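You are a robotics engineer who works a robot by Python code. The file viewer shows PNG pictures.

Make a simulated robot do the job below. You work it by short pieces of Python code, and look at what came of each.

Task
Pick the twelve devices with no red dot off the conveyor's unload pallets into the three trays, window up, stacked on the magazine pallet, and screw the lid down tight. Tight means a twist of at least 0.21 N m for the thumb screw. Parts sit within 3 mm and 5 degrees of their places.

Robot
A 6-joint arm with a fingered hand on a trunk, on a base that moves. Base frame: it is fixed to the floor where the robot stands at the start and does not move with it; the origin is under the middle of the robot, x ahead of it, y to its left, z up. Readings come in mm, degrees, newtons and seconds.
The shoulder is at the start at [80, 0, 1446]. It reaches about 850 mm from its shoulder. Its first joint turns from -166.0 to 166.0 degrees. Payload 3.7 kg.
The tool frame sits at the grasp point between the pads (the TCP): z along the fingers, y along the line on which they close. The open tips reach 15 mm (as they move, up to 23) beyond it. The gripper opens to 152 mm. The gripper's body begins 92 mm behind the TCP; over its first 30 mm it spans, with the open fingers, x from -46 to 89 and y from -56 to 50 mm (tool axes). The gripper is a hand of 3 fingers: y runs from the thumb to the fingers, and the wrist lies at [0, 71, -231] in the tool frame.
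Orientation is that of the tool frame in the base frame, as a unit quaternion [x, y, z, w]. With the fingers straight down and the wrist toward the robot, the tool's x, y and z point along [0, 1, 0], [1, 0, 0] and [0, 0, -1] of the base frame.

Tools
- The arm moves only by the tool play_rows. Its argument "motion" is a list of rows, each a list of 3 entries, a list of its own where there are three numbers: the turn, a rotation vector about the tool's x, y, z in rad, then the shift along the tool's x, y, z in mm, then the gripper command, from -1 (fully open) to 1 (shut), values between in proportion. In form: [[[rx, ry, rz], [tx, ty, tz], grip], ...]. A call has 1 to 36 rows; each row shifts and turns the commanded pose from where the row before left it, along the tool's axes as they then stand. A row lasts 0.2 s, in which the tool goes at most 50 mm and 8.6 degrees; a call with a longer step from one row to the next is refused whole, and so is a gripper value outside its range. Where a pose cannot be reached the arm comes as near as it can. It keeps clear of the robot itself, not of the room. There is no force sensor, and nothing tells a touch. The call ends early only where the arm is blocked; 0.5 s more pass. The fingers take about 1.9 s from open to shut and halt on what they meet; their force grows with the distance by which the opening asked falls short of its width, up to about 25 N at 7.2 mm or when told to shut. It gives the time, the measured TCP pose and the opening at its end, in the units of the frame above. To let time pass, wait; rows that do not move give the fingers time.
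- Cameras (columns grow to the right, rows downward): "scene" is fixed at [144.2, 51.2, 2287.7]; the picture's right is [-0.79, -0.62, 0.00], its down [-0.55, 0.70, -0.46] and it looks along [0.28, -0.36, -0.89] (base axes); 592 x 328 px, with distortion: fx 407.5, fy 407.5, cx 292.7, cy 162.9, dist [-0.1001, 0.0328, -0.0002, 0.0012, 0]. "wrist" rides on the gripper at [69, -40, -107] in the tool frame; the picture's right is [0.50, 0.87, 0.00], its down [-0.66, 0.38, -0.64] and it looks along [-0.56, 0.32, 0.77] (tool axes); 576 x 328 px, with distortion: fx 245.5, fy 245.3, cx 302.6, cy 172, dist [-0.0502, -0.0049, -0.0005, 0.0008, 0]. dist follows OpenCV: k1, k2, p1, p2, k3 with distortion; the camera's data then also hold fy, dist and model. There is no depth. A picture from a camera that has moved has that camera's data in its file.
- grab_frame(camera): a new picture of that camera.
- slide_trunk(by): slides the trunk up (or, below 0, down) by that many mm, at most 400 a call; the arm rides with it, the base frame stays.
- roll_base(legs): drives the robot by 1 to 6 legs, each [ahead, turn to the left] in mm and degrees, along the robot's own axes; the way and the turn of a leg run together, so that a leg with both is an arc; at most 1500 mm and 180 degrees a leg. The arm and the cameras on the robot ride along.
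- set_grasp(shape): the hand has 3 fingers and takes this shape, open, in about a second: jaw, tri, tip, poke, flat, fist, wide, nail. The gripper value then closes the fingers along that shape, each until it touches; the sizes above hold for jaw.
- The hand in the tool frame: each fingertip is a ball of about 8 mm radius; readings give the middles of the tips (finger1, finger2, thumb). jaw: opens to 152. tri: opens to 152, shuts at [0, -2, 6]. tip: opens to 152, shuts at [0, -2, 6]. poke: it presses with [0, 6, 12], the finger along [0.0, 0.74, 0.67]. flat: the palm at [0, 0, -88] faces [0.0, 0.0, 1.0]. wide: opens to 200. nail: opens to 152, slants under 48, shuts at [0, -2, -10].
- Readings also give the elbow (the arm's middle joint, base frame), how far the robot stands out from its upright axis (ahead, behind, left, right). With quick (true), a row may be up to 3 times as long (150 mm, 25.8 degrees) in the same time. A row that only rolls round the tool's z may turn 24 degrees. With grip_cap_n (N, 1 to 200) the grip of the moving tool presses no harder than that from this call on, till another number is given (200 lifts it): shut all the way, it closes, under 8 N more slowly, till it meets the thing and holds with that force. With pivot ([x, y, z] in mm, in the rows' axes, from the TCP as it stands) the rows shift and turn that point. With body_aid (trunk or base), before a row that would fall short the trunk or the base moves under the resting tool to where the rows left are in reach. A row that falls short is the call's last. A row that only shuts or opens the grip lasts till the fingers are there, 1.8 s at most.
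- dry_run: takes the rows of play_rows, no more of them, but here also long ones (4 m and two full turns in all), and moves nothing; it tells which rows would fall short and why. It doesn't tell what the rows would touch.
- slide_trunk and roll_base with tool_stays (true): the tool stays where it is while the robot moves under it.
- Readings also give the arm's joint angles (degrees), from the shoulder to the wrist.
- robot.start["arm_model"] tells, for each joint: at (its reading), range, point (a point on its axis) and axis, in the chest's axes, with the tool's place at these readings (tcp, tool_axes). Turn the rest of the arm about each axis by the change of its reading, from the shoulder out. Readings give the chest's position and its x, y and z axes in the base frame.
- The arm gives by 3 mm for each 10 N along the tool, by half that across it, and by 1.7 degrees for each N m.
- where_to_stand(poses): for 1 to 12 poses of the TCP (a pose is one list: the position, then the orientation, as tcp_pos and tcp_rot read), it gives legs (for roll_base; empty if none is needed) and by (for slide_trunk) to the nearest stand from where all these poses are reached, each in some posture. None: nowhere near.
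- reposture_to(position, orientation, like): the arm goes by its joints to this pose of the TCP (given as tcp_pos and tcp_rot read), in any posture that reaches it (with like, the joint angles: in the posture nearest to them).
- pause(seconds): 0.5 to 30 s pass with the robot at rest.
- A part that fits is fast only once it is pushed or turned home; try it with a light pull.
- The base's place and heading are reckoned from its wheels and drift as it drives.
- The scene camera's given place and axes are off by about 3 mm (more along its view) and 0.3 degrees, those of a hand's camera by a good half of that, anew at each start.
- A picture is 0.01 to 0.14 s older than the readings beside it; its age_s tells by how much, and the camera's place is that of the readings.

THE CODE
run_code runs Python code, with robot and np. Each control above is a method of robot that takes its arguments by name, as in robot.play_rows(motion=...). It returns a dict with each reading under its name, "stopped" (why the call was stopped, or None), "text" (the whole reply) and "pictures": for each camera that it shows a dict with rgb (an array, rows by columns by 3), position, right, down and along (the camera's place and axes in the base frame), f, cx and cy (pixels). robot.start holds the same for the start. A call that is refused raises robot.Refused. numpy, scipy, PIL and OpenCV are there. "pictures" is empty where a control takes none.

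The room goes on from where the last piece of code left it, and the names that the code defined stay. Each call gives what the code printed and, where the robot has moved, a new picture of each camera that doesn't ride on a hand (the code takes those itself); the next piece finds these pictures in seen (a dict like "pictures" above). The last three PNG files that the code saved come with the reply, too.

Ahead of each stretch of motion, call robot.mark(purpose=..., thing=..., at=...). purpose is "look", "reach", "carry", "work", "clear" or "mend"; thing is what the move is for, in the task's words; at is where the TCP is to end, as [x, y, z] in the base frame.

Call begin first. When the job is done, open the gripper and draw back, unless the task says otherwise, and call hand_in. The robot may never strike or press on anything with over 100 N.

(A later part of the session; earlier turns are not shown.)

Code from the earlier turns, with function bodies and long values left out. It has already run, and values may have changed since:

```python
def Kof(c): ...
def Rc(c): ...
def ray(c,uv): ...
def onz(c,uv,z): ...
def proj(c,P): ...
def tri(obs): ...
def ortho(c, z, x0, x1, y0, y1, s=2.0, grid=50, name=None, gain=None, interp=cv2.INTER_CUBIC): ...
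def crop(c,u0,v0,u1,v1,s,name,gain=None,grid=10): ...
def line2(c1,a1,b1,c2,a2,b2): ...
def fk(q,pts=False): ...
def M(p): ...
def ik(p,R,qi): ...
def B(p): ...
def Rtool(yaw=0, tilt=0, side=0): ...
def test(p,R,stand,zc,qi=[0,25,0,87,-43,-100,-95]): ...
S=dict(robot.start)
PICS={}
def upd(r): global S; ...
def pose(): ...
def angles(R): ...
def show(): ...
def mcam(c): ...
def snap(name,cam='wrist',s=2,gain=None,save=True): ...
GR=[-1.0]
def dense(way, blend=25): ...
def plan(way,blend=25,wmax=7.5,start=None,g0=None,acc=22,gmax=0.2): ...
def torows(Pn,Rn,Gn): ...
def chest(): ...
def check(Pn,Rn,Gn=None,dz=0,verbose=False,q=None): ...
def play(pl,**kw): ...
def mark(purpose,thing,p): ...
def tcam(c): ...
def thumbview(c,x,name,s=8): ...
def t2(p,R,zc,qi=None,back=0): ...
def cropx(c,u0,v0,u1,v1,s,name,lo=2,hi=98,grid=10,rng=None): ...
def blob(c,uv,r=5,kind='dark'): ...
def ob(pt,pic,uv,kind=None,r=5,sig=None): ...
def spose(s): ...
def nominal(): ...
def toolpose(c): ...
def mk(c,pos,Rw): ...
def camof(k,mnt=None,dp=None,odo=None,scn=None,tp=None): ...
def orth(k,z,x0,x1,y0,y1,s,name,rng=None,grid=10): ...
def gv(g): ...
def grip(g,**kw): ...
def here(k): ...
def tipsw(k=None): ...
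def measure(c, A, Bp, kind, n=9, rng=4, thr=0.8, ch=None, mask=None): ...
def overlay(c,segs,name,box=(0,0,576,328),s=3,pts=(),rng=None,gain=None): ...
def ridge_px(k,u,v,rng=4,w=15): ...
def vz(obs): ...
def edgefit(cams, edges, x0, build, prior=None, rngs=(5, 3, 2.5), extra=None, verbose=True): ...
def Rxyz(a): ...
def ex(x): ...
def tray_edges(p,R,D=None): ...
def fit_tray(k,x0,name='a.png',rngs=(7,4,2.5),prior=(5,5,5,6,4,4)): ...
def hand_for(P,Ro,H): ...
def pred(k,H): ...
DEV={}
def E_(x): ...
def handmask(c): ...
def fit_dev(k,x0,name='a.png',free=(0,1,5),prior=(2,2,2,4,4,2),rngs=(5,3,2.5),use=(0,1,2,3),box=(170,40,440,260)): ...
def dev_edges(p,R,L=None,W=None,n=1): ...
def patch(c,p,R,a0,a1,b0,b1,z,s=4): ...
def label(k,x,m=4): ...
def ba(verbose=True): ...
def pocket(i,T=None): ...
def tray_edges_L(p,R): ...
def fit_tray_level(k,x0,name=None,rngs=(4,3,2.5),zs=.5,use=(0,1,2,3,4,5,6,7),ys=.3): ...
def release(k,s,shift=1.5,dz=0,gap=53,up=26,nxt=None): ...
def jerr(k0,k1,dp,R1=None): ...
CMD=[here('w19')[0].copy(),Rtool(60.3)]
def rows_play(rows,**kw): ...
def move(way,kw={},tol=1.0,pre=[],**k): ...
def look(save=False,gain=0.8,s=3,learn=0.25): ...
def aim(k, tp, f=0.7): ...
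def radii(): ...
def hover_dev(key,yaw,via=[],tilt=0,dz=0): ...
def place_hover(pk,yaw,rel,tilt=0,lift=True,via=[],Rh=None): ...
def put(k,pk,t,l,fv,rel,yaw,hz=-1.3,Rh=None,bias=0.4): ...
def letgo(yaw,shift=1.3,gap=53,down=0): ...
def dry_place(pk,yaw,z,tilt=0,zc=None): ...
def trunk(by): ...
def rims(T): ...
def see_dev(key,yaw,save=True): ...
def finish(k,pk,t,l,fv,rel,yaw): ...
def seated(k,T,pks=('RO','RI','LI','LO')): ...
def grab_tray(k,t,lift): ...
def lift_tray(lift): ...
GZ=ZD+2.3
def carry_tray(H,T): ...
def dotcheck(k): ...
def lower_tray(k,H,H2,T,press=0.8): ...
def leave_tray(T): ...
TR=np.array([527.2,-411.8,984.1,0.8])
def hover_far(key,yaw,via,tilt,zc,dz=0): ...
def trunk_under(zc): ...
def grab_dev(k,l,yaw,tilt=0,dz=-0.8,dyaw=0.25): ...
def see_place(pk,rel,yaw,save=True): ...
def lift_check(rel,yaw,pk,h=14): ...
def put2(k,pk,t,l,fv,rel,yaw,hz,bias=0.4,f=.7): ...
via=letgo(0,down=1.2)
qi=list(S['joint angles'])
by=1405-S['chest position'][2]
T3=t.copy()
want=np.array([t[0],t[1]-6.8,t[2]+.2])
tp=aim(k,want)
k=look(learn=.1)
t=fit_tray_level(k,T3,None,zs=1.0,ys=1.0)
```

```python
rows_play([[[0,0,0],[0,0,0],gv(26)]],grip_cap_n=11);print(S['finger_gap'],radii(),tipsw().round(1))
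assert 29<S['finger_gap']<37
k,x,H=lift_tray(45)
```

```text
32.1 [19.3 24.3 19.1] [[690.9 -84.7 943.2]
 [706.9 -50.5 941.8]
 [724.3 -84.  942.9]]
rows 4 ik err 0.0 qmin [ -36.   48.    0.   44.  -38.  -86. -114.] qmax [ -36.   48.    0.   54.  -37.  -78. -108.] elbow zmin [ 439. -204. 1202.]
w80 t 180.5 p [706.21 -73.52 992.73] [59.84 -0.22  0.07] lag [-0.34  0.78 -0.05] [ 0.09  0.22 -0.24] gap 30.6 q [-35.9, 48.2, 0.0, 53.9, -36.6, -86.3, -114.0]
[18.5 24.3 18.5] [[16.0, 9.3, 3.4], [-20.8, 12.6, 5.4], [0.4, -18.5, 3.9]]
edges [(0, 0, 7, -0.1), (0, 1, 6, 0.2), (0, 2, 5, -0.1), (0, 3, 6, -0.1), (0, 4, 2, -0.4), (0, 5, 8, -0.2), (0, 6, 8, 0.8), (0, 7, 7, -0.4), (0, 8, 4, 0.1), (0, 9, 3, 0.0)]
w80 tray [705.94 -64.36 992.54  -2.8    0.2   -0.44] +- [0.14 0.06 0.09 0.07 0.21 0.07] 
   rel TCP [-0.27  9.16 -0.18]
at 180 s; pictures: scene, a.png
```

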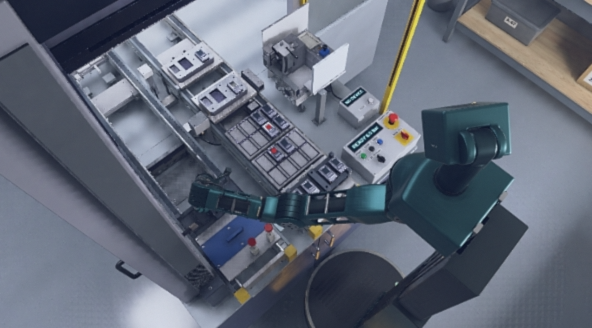

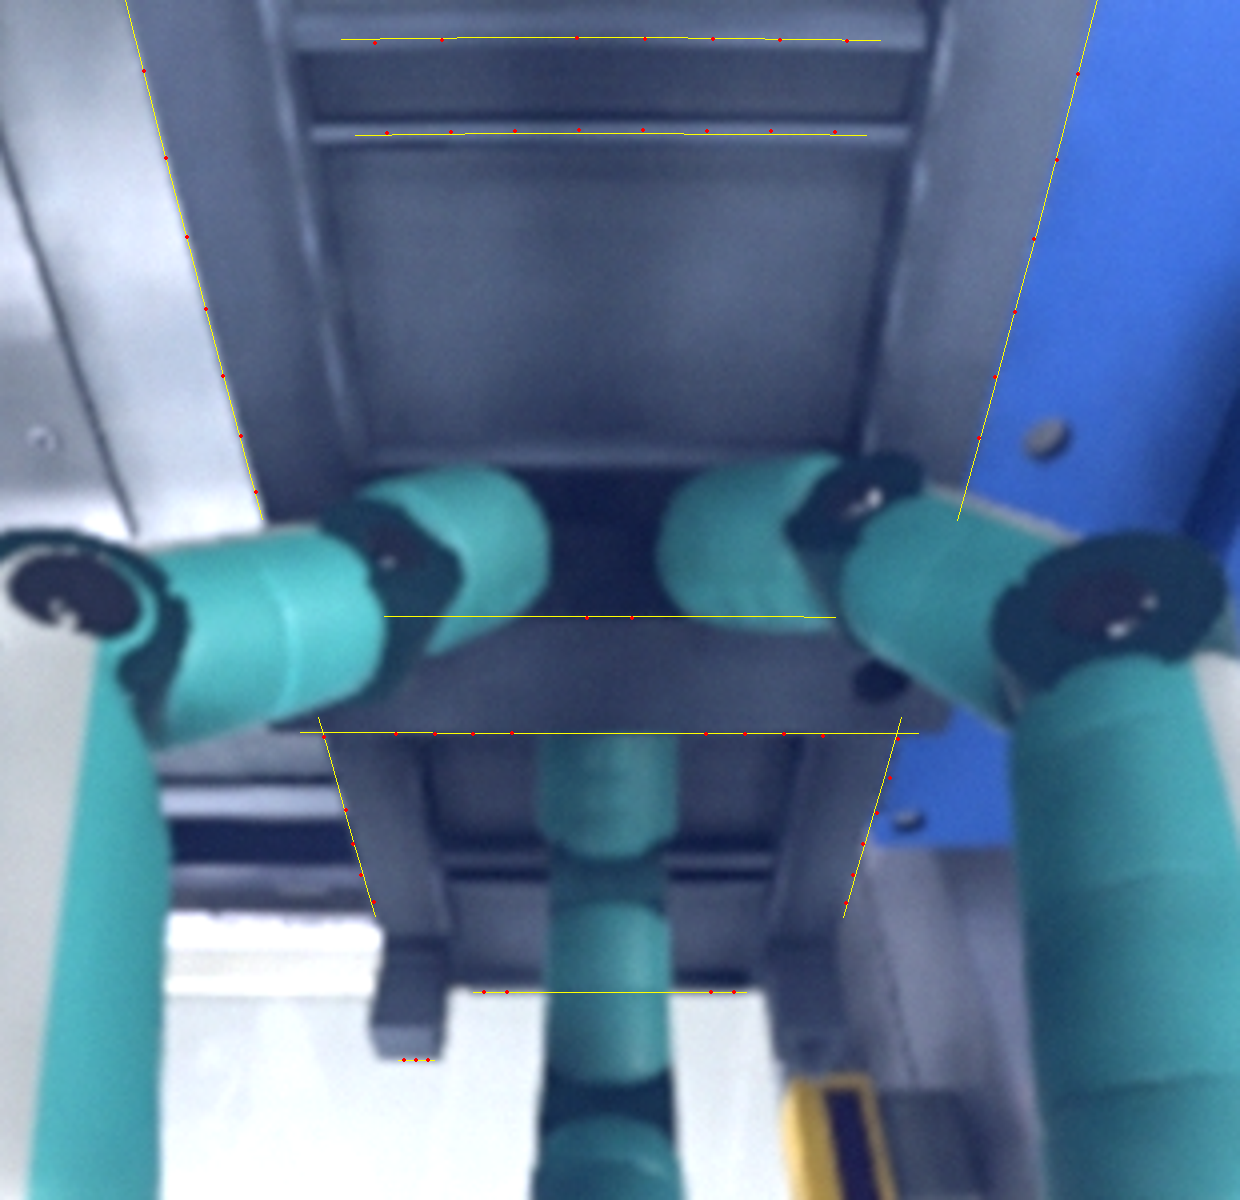

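```python
T=np.array([527.1,-411.6,1010.0,0.85])
mark('carry','third tray onto the stack',(527,-421,1010))
k,x,H2=carry_tray(H,T)
dotcheck(k)
```

```text
rows 15 ik err 0.0 qmin [ -36.    4.    0.   54.  -37. -111. -164.] qmax [   8.   48.    0.  140.  -13.  -86. -114.] elbow zmin [ 283. -382. 1067.]
w81 t 183.9 p [ 525.7  -421.28 1024.95] [61.12 -0.39  3.08] lag [-1.87 -0.52  0.21] [0.22 0.32 0.  ] gap 30.6 q [8.0, 4.3, 0.0, 139.4, -13.2, -106.8, -163.5]
[17.4 24.8 18.5] [[15.7, 7.4, 2.8], [-21.9, 11.6, 6.5], [0.4, -18.5, 3.9]]
edges [(0, 0, 7, -0.1), (0, 1, 6, 0.2), (0, 2, 5, 0.0), (0, 3, 6, -0.3), (0, 4, 2, -0.6), (0, 5, 5, -0.2), (0, 6, 8, 0.5), (0, 7, 8, -0.2), (0, 8, 2, 0.5)]
w81 tray [ 525.46 -411.88 1025.24   -0.28    0.27    0.75] +- [0.21 0.05 0.1  0.12 0.31 0.07] 
   rel TCP [-0.24  9.39  0.29]
predicted [ 525.23 -412.12 1025.25    0.22    0.31    0.85]
red dot seen off by [0.36 0.24]
at 184 s; pictures: scene, w81.png
```

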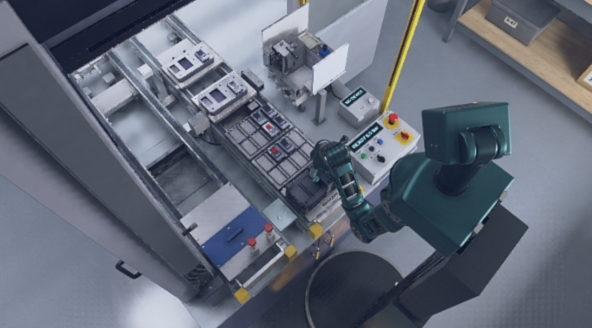

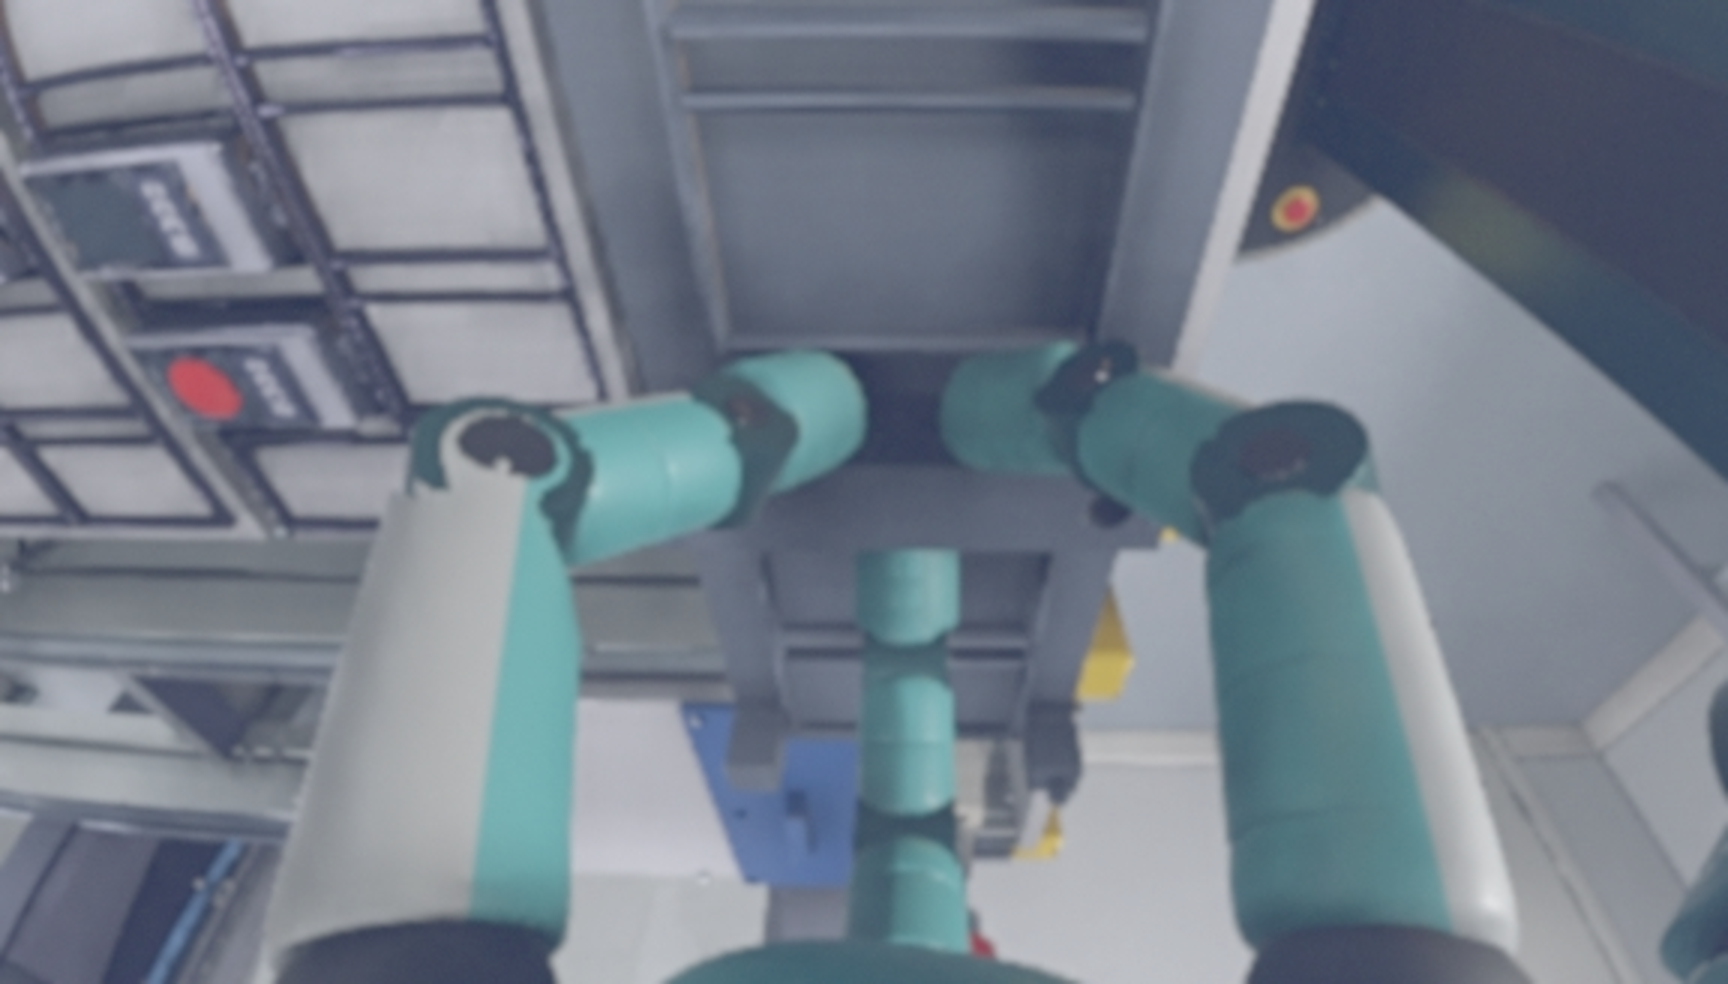

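```python
k,x=lower_tray(k,H,H2,T)
```

```text
red dot seen off by [0.36 0.24]
rows 4 ik err 0.0 qmin [   8.    2.    0.  137.  -13. -107. -163.] qmax [   8.    4.    0.  139.  -13. -102. -162.] elbow zmin [ 270. -381. 1065.]
w82 t 184.9 p [ 527.97 -419.73 1008.87] [61.13 -0.38  3.04] lag [-0.44  0.79  0.05] [ 0.11  0.44 -0.02] gap 30.6 q [7.6, 2.3, 0.0, 137.2, -13.2, -102.8, -162.3]
wanted [ 527.57 -420.76 1008.92] [17.4 24.8 16.3]
edges [(0, 0, 7, -0.2), (0, 1, 6, 0.5), (0, 2, 5, 0.3), (0, 3, 4, -0.4), (0, 4, 3, -0.9), (0, 5, 7, -0.3), (0, 6, 8, 0.4), (0, 7, 8, -0.1), (0, 8, 5, 1.1)]
w82 tray [ 528.34 -410.29 1009.08   -0.17    0.77    0.9 ] +- [0.19 0.05 0.11 0.11 0.27 0.07] 
   rel TCP [0.37 9.44 0.21]
red dot seen off by [-0.02  0.13]
at 185 s; pictures: scene, w82.png
```

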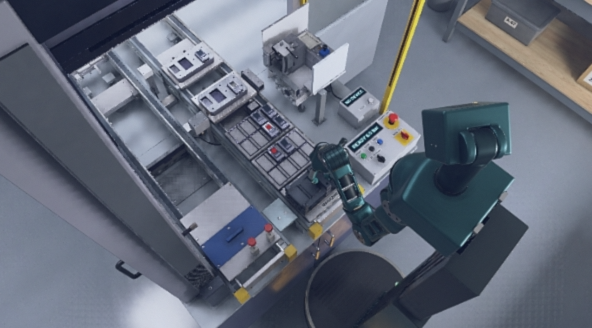

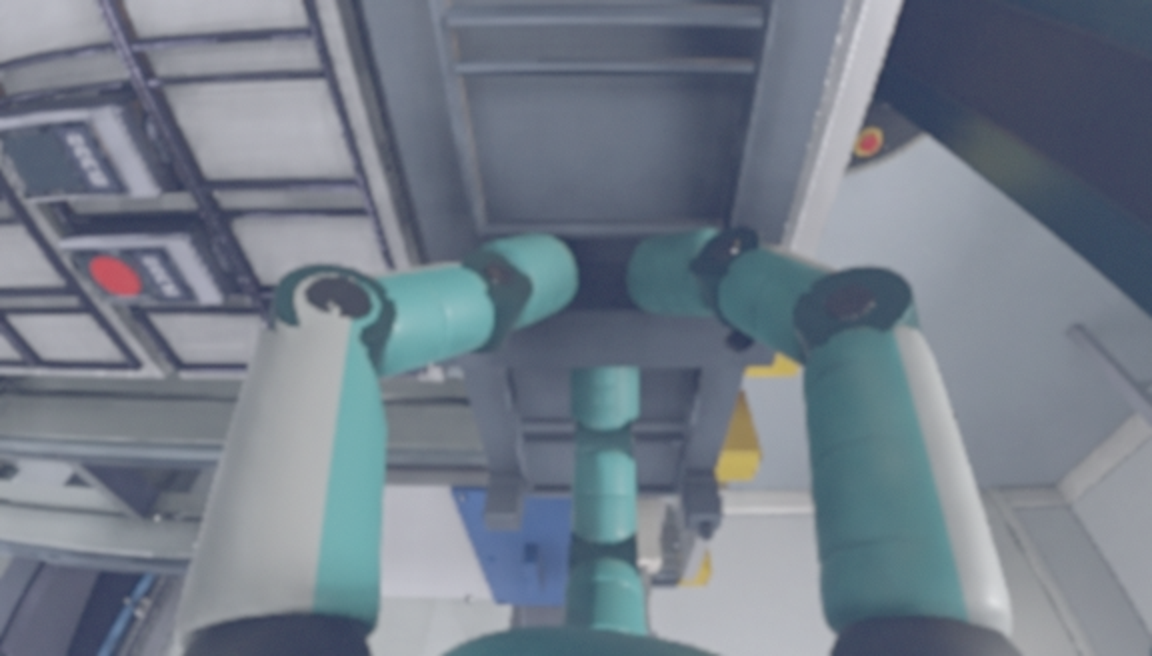

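```python
rows_play([[[0,0,0],(CMD[1].T@np.array([-.8,-1.2,0])).tolist(),GR[0]],[[0,0,0],[0,0,0],GR[0]]])
k,t=leave_tray(T)
```

```text
rows 3 ik err 0.0 qmin [   1.    2.    0.  138.  -22. -112. -163.] qmax [   8.    8.    0.  141.  -13. -103. -163.] elbow zmin [ 271. -381. 1065.]
w83 t 188.0 p [ 531.06 -402.81 1045.5 ] [60.13  0.06  0.03] lag [ 1.06 -0.81 -0.5 ] [ 0.03 -0.06 -0.07] gap 55.5 q [0.4, 7.6, 0.0, 141.0, -21.7, -111.8, -162.6]
edges [(0, 0, 5, -0.1), (0, 1, 4, 0.0), (0, 2, 4, 0.2), (0, 3, 3, -0.1), (0, 4, 9, -0.1), (0, 5, 9, -0.0), (0, 8, 4, 0.0)]
w83 tray [ 527.45 -413.35 1009.7    -0.13    0.08    0.77] +- [0.16 0.11 0.19 0.11 0.26 0.08] 
   rel TCP [ -3.62 -10.54 -35.8 ]
w83 tray [ 527.43 -413.35 1009.7     0.75] +- [0.06 0.11 0.19 0.07]
red dot seen off by [ 0.91 -0.62]
at 188 s; pictures: scene, w83.png
```

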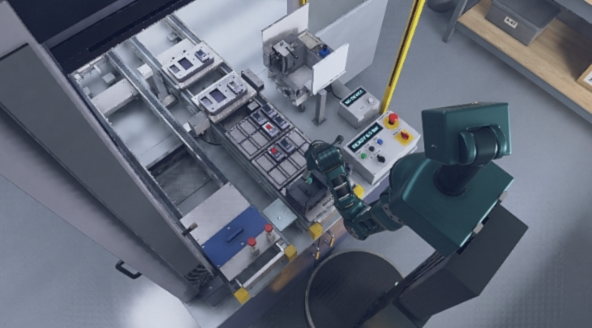

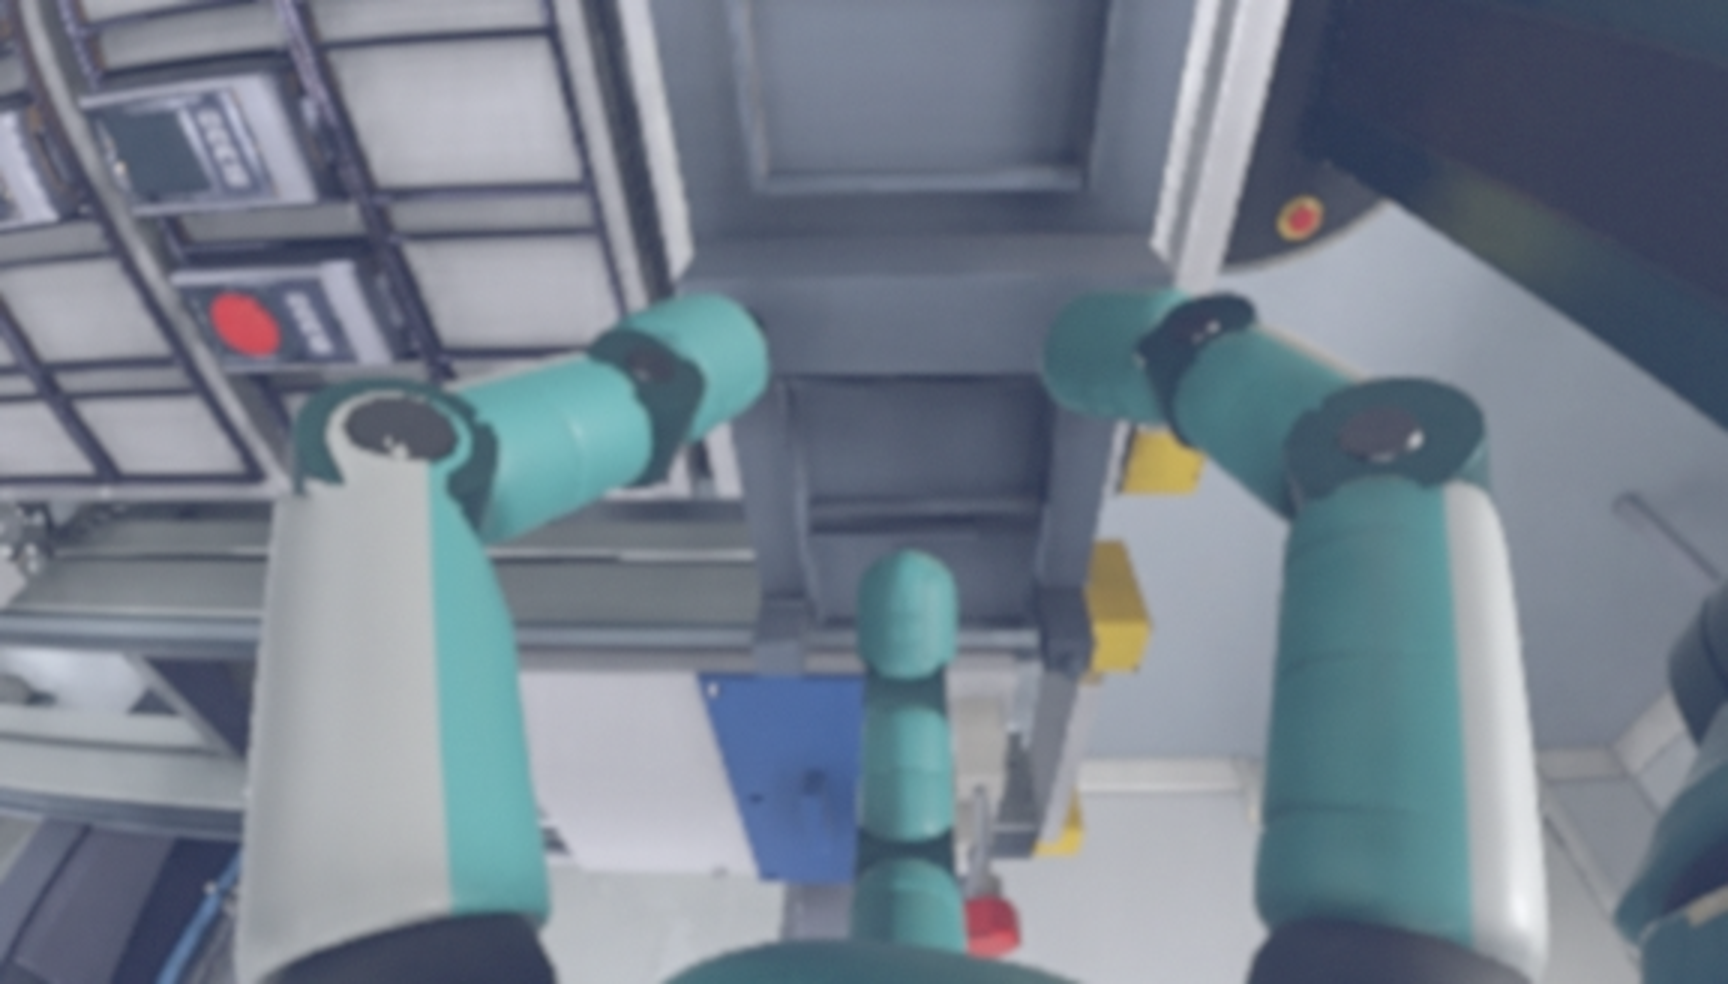

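```python
TR=np.array([527.1,-412.8,1009.8,0.76]);qi=list(S['joint angles'])
for nm,p,yaw,tl in [('43',(900,-446.2,941),60,(2.6,3,3.4)),('44',(900,-500.2,941),60,(3.4,3.8,4.2,4.6)),('34',(826.7,-483.2,941.5),0,(0,1,1.5,2))]:
    for tilt in tl: print(nm,tilt,[t2(p,Rtool(yaw,tilt),zc,qi) for zc in (1180,1205)])
for zc in (1390,1410): print(zc,t2((527,-376,1048),Rtool(60.8,3),zc,qi),t2((527,-326,1048),Rtool(60.8,4),zc,qi))
for tilt in (0,2):
  for z in (1030,1040): print(tilt,z,t2((527,-447,z),Rtool(.8,tilt),1480,qi),t2((527,-498,z),Rtool(.8,tilt),1480,qi))
```

```text
43 2.6 ['[   6   81   19  -19  -61 -149] e0 elb [ 565 -396 1160]', '[   6   81   13  -20  -56 -147] e0 elb [ 565 -396 1184]']
43 3 ['[   6   79   23  -19  -63 -150] e0 elb [ 564 -396 1148]', '[   6   77   21  -19  -60 -149] e0 elb [ 563 -396 1165]']
43 3.4 ['[   6   77   26  -18  -65 -151] e0 elb [ 563 -396 1140]', '[   6   76   24  -19  -61 -149] e0 elb [ 562 -396 1155]']
44 3.4 ['[  11   83   13  -16  -56 -154] e1 elb [ 562 -426 1173]', '[  11   81   13  -17  -54 -153] e2 elb [ 562 -426 1184]']
44 3.8 ['[  11   83   13  -16  -56 -154] e0 elb [ 562 -426 1173]', '[  11   81   13  -17  -53 -153] e1 elb [ 562 -426 1183]']
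44 4.2 ['[  11   79   21  -15  -60 -155] e0 elb [ 561 -426 1152]', '[  11   79   17  -16  -55 -153] e0 elb [ 561 -426 1174]']
44 4.6 ['[  11   78   25  -15  -61 -155] e0 elb [ 560 -426 1143]', '[  11   77   22  -16  -58 -154] e0 elb [ 559 -426 1160]']
34 0 ['[   6   79   23  -40  -97 -101] e0 elb [ 564 -397 1150]', '[  6  78  21 -40 -95 -98] e0 elb [ 563 -397 1167]']
34 1 ['[   6   76   30  -40  -99 -102] e0 elb [ 562 -397 1133]', '[   6   74   29  -40  -97 -100] e0 elb [ 560 -397 1147]']
34 1.5 ['[   6   75   33  -41 -100 -103] e0 elb [ 561 -397 1126]', '[   6   73   31  -40  -98 -101] e0 elb [ 559 -397 1140]']
34 2 ['[   6   74   35  -41 -101 -104] e0 elb [ 560 -397 1121]', '[   6   72   34  -40  -98 -102] e0 elb [ 558 -397 1134]']
1390 [  -6    8  145  -26 -114 -161] e0 elb [ 306 -364 1057] [ -18    9  143  -34 -115 -155] e0 elb [ 305 -345 1058]
1410 [  -6    5  143  -25 -109 -158] e0 elb [ 285 -367 1073] [ -18    6  141  -33 -111 -152] e0 elb [ 288 -352 1074]
0 1030 [   3    5  119  -45 -115 -114] e0 elb [ 289 -376 1143] [  12    6  118  -42 -109 -120] e0 elb [ 292 -388 1144]
0 1040 [   3    5  120  -45 -115 -115] e5 elb [ 290 -377 1144] [  12    7  119  -43 -111 -122] e0 elb [ 297 -389 1145]
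2 1030 [   3    4  120  -45 -114 -113] e0 elb [ 282 -376 1142] [  13    5  119  -41 -108 -119] e0 elb [ 285 -387 1143]
2 1040 [   3    5  122  -45 -115 -114] e1 elb [ 286 -376 1143] [  13    6  121  -42 -110 -120] e0 elb [ 290 -388 1144]
at 188 s; pictures: none, as the robot has not moved
```

```python
P1=np.array([868,-442,992.]);R1=Rtool(60.25,3.2)
print(t2(P1,R1,1404,qi),t2(P1,R1,1185,qi))
mark('reach','device, row 4 place 3',(900,-446,942))
move([((620,-412,1040),Rtool(60.2,1),gv(56),44,50),(P1,R1,gv(56),46)],acc=18)
trunk_under(1187)
d=DEV[(4,3)];move([((d[0],d[1]-8.3,GZ+24),Rtool(60.25,3),gv(56),18)])
k,l,sc=see_dev((4,3),60)
```

```text
[   6   59   30  -22  -51 -145] e0 elb [ 533 -393 1258] [   6   71   53  -17  -83 -157] e0 elb [ 556 -394 1105]
rows 10 ik err 0.0 qmin [   1.    8.    0.   30.  -22. -112. -163.] qmax [   6.   59.    0.  141.  -17.  -51. -145.] elbow zmin [ 303. -373. 1071.]
chest z 1188.3 tcp moved [-0.24  0.87 -0.1 ] off cmd [-0.8   0.16 -1.1 ] took 3.6999999999999886
rows 3 ik err 0.0 qmin [   6.   70.    0.   23.  -18.  -83. -157.] qmax [   6.   81.    0.   53.  -17.  -65. -151.] elbow zmin [ 555. -394. 1105.]
w84 t 195.1 p [ 899.43 -445.29  967.91] [60.26  2.98  0.19] lag [-0.77  0.71  0.91] [0.19 0.02 0.01] gap 56.0 q [6.0, 79.3, 0.0, 26.0, -18.0, -66.6, -151.5]
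edges [(0, 0, 18, -0.0), (0, 1, 7, 0.5), (0, 2, 5, -2.2)]
w84 dev [ 900.12 -438.42  940.7     0.      0.      1.56] +- [0.13 0.06 0.23] rel TCP [  0.7    6.87 -27.21]
label [ 900.42 -437.29  940.7 ] 0.88 shift [0.22 0.41] radii [36.6 36.4 36.9]
at 195 s; pictures: scene, pick.png
```

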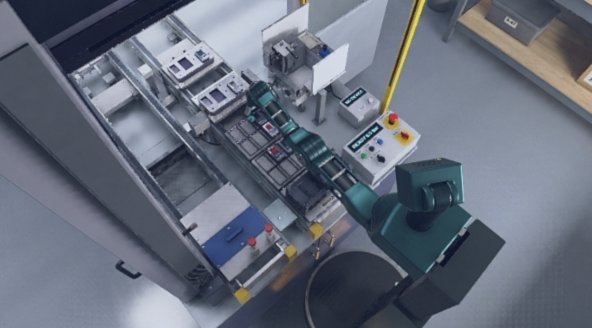

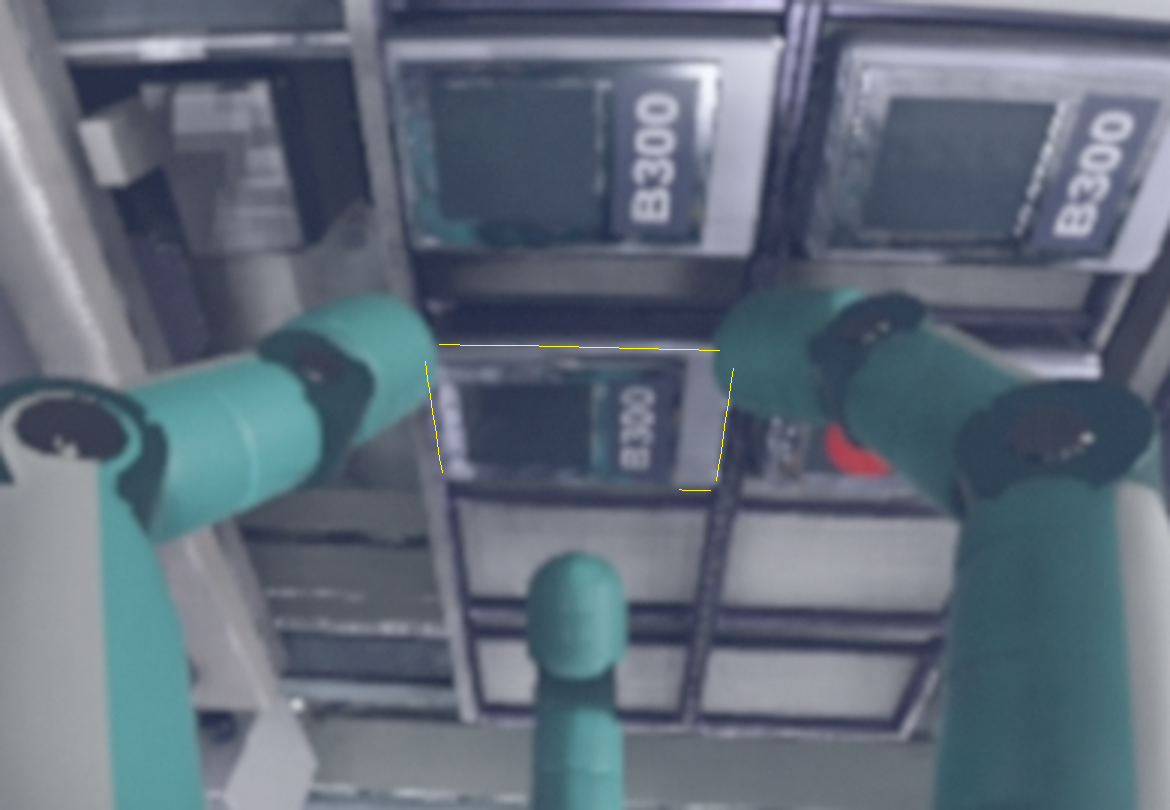

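```python
l[1]-=.4
k2,rel=grab_dev(k,l,60,3,-1.9)
k=lift_check(rel,60,'LI',h=16);print(tipsw(k).round(1))
cropx(PICS[k],230,110,380,220,8,'a.png')
```

```text
rows 4 ik err 0.0 qmin [   6.   79.    0.   20.  -19.  -65. -151.] qmax [   6.   81.    0.   23.  -18.  -61. -150.] elbow zmin [ 564. -396. 1161.]
w85 t 196.1 p [ 899.99 -446.41  942.37] [60.29  3.16  0.05] lag [-0.84  0.15  1.75] [ 0.05 -0.16  0.04] gap 55.8 q [6.0, 78.4, 0.0, 22.5, -18.7, -62.2, -150.0]
further down [ 0.    0.   -1.27]
w86 t 196.7 p [ 899.97 -446.21  942.2 ] [60.26  3.12 -0.06] lag [-0.85  0.35  2.84] [-0.06 -0.12  0.01] gap 55.8 q [6.0, 78.8, 0.0, 21.5, -19.0, -61.8, -149.8]
w87 t 197.6 p [ 899.17 -446.83  941.43] [60.27  2.89 -0.13] lag [-1.65 -0.26  2.08] [-0.13  0.11  0.02] gap 50.4 q [6.0, 78.8, 0.0, 21.5, -19.0, -61.8, -149.9]
radii [34.5 33.5 29.4] tips [[869.3, -463.7, 934.9], [899.1, -413.3, 934.7], [925.2, -461.0, 938.2]]
label [ 898.57 -437.6   940.7 ] 0.8276152610778809 rel [-0.6   9.23 -0.73]
rows 3 ik err 0.0 qmin [   6.   80.    0.   19.  -19.  -62. -150.] qmax [   6.   81.    0.   20.  -19.  -60. -149.] elbow zmin [ 564. -397. 1163.]
w88 t 198.6 p [ 900.77 -446.5   953.9 ] [60.22  2.98 -0.04] lag [ 0.2   0.1  -1.76] [-0.02  0.01 -0.03] gap 49.0 q [6.0, 79.6, 0.0, 22.7, -18.7, -63.7, -150.5]
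held [-0.69  8.34 -0.73] 0.89 [29.8 33.5 29.4]
[[ 875.3 -461.5  948.6]
 [ 900.7 -413.   947.3]
 [ 926.7 -460.7  950.7]]
at 199 s; pictures: scene, a.png
```

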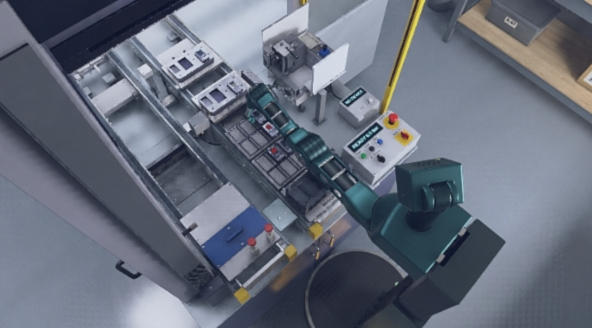

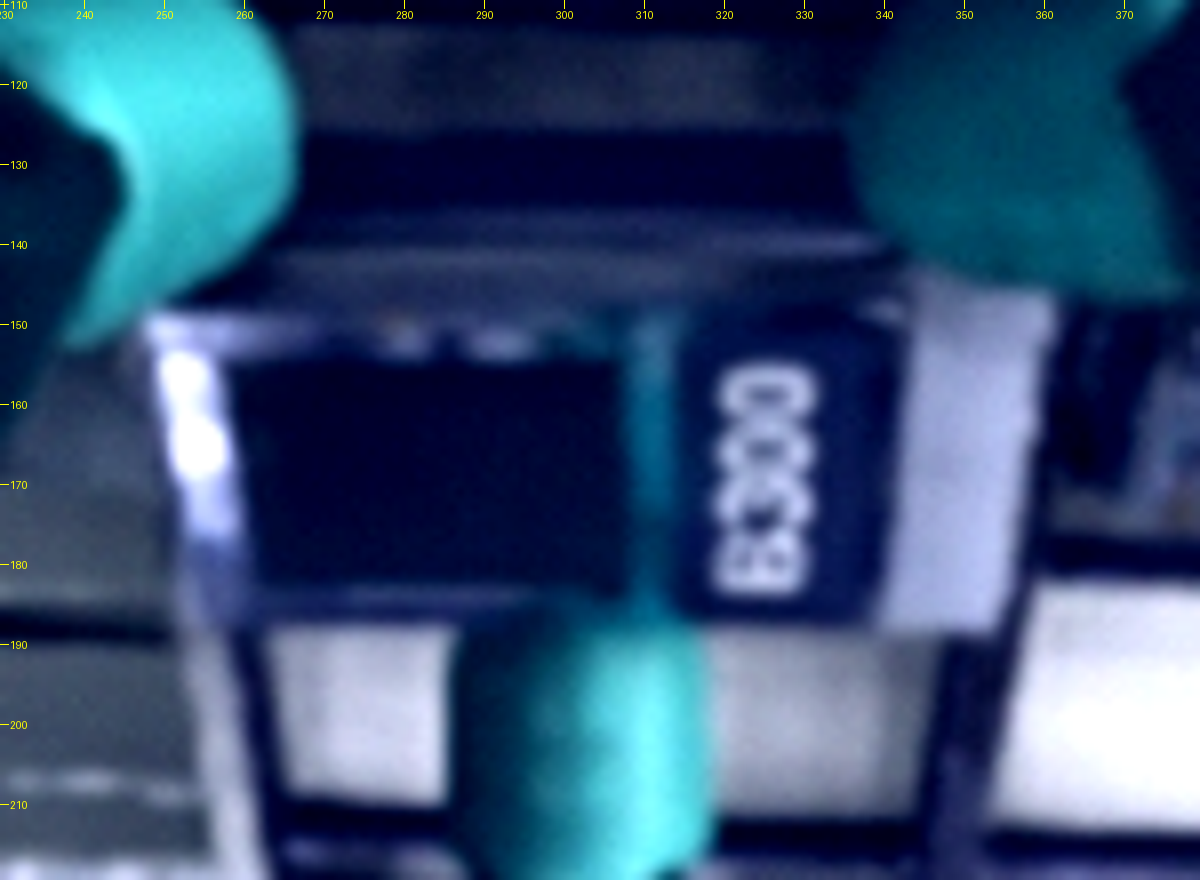

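```python
rel=np.array([-0.6,9.0,-1.4])
Rh=Rtool(60+TR[3]-.2,2.9)
move([(CMD[0]+[-3,0,20],CMD[1],GR[0],18,10),((868,-442,992.),Rh,GR[0],25)],acc=14)
trunk_under(1410)
place_hover('LI',60,rel,lift=False,Rh=Rh)
k,t,l,fv=see_place('LI',rel,60)
```

```text
rows 4 ik err 0.0 qmin [   6.   70.    0.   25.  -18.  -84. -157.] qmax [   6.   79.    0.   53.  -17.  -65. -151.] elbow zmin [ 557. -395. 1105.]
chest z 1408.8 tcp moved [ 0.18 -0.48 -0.1 ] off cmd [ 0.36 -0.15 -0.7 ] took 4.0
rows 12 ik err 0.0 qmin [  -5.    2.    0.   25.  -25. -108. -159.] qmax [   6.   61.    0.  142.  -18.  -48. -144.] elbow zmin [ 270. -370. 1069.]
w89 t 206.7 p [ 525.5  -377.78 1029.56] [60.82  2.93 -0.07] lag [-1.61  0.43  0.36] [-0.08 -0.03  0.26] gap 48.9 q [-5.7, 1.9, 0.0, 141.0, -24.4, -104.9, -156.3]
w89 tray [ 526.67 -412.68 1010.66    1.21] +- [0.15 0.11 0.29 0.12]
label [ 524.81 -369.91 1028.16] 0.84 rel [-0.69  7.87 -1.4 ] finger v 8.9 radii [31.8 32.6 29.4] off pocket [-1.41 -1.19 18.36]
at 207 s; pictures: scene, place.png
```

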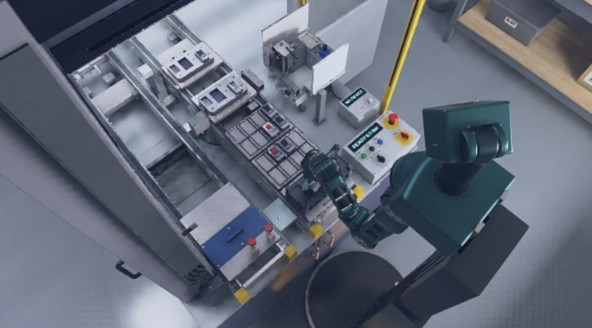

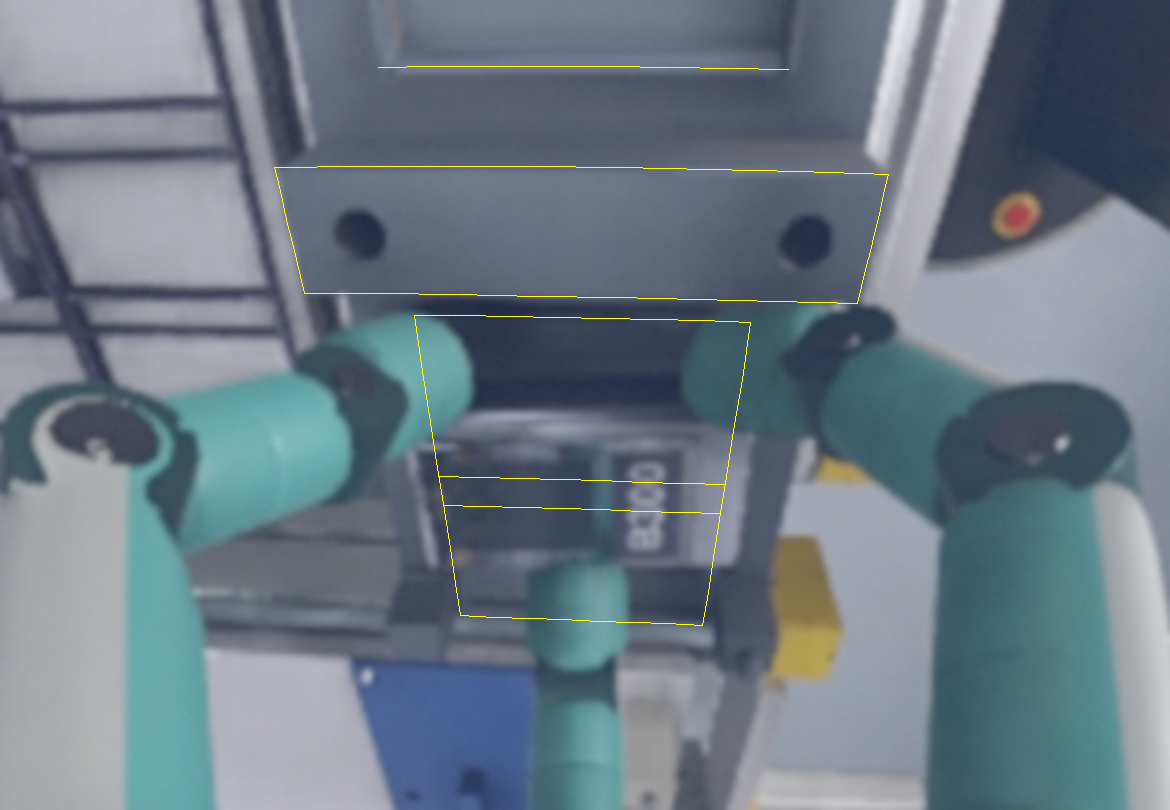

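```python
rel[2]=-2.0
k_,t_,l,fv=k,t,label(k,np.r_[here(k)[0]+[rel[0],9,rel[2]],0,0,0])[0],fv
put2(k,'LI',t,l,fv,rel,60,hz=2.4,bias=-0.1,f=.6)
k,t,l,fv=see_place('LI',rel,60);print(tipsw(k).round(1))
```

```text
rows 3 ik err 0.0 qmin [  -5.    0.    0.  139.  -24. -105. -156.] qmax [  -5.    2.    0.  141.  -24. -101. -155.] elbow zmin [ 257. -371. 1068.]
w90 t 207.8 p [ 525.52 -376.57 1014.45] [60.81  2.93 -0.08] lag [-2.18  1.06  0.41] [-0.07 -0.02  0.18] gap 48.8 q [-5.9, -0.1, 0.0, 138.9, -24.2, -101.3, -154.5]
w90 tray [ 525.35 -412.4  1009.31    0.88] +- [0.08 0.08 0.18 0.09]
label [ 524.89 -367.83 1012.45] 0.82 rel [-0.63  8.74 -2.  ] finger v 9.7 radii [30.  34.2 29.4] off pocket [-0.58  0.7   2.65]
[[ 500.3 -392.3 1008.4]
 [ 526.  -342.4 1008.2]
 [ 551.6 -390.5 1011.2]]
at 208 s; pictures: scene, place.png
```

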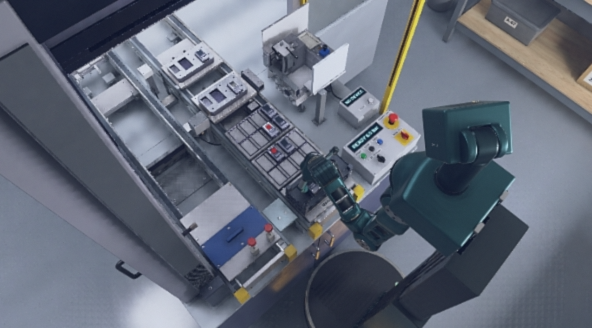

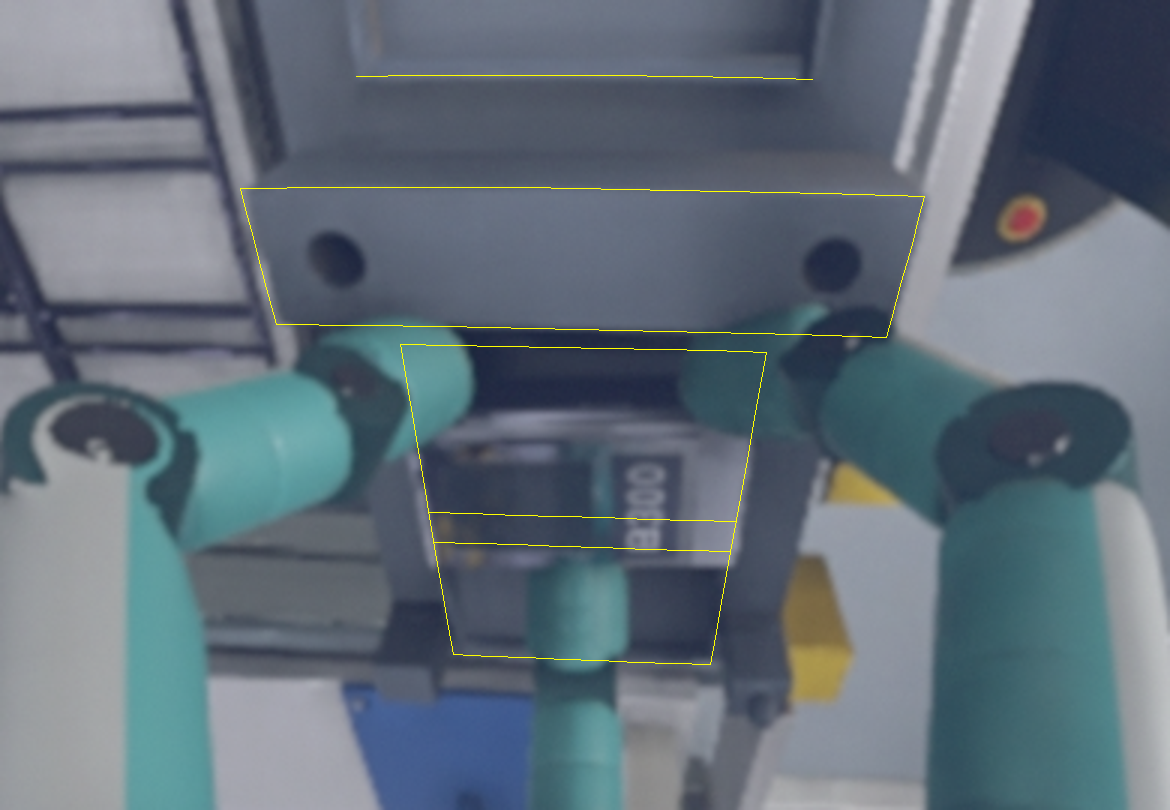

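```python
rows_play([[[0,0,0],(CMD[1].T@np.array([0,-.6,-1.6])).tolist(),GR[0]],[[0,0,0],[0,0,0],GR[0]]])
via=letgo(60,shift=1.4,gap=53,down=0)
move([via[0],(CMD[0]+[6,1,28],CMD[1],gv(56),20)])
k=look(learn=.1);t=fit_tray_level(k,TR,None,use=(0,1,2,3,4,5));seated(k,np.r_[t[:2],TR[2:]],('LI',))
```

```text
rows 3 ik err 0.0 qmin [  -6.   -0.    0.  139.  -25. -107. -157.] qmax [  -6.    5.    0.  141.  -24. -101. -154.] elbow zmin [ 256. -371. 1067.]
w91 t 210.4 p [ 532.99 -375.49 1040.43] [60.78  3.02 -0.04] lag [-0.16  0.08  0.39] [-0.01 -0.1   0.11] gap 56.4 q [-5.9, 4.7, 0.0, 140.9, -24.9, -107.3, -157.4]
w91 tray [ 525.95 -412.17 1009.18    0.97] +- [0.09 0.09 0.25 0.09]
LI label off [-0.7  3.4] 0.85
at 210 s; pictures: scene, a.png
```

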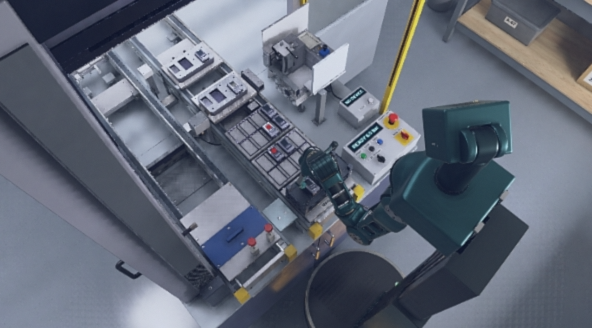

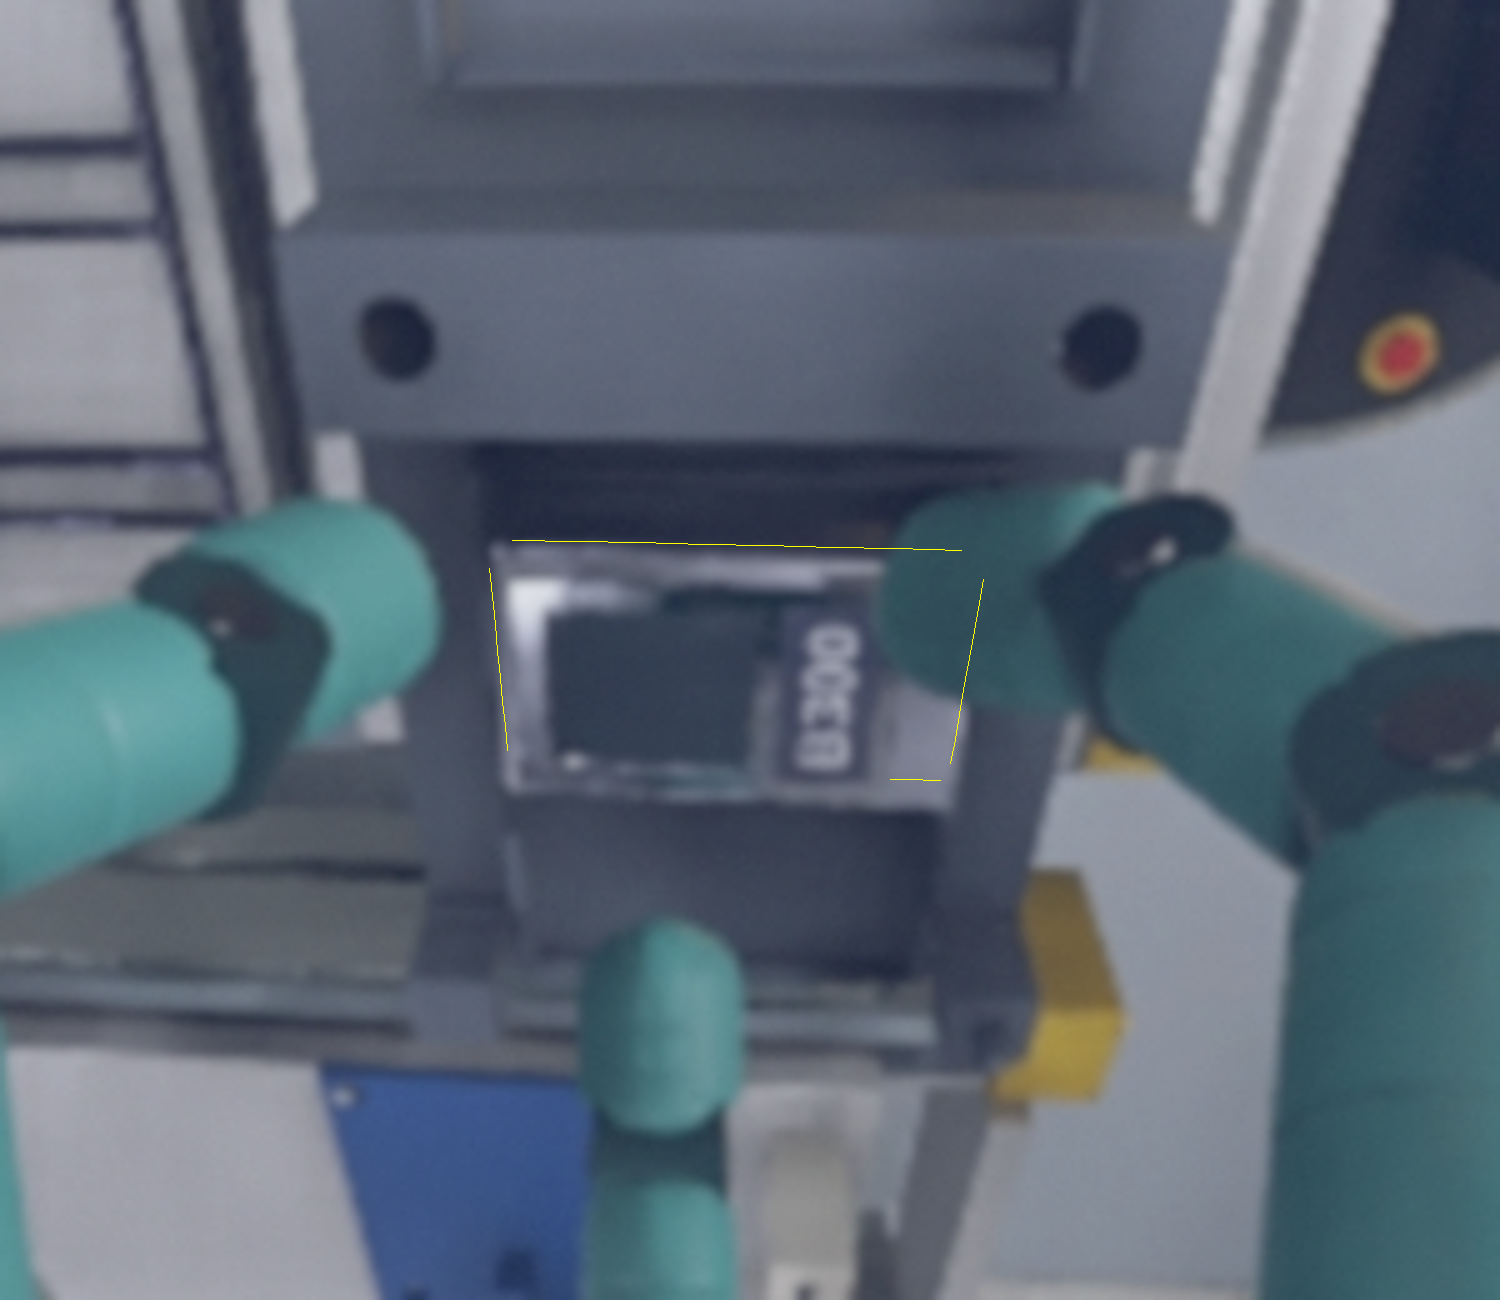

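```python
TR=np.array([526.2,-412.2,1009.6,0.9]);R=Rtool(60.9,0)
mark('mend','device on its pocket rim',(525.7,-418.6,1010.5))
move([((525.7,-411.5,1030),R,gv(134),14,6),((525.7,-411.5,1010.3),R,gv(134),9)],gmax=.2)
k=look(learn=.3);print(radii(),tipsw(k).round(1));seated(k,TR,('LI',))
```

```text
rows 8 ik err 0.0 qmin [  -6.    1.    0.  137.  -25. -107. -162.] qmax [   3.    4.    0.  141.  -18. -101. -157.] elbow zmin [ 263. -376. 1069.]
w92 t 212.5 p [ 525.9  -411.13 1009.57] [60.78  0.2  -0.01] lag [ 0.2   0.37 -0.73] [-0.01 -0.2  -0.12] gap 133.9 q [2.6, 0.7, 0.0, 137.5, -18.8, -101.3, -160.5]
[74.7 75.3 75.1] [[ 461.7 -449.2 1003.3]
 [ 524.9 -335.9 1004. ]
 [ 591.8 -447.3 1002.8]]
LI label off [0.31 1.91] 0.86
at 212 s; pictures: scene, a.png
```

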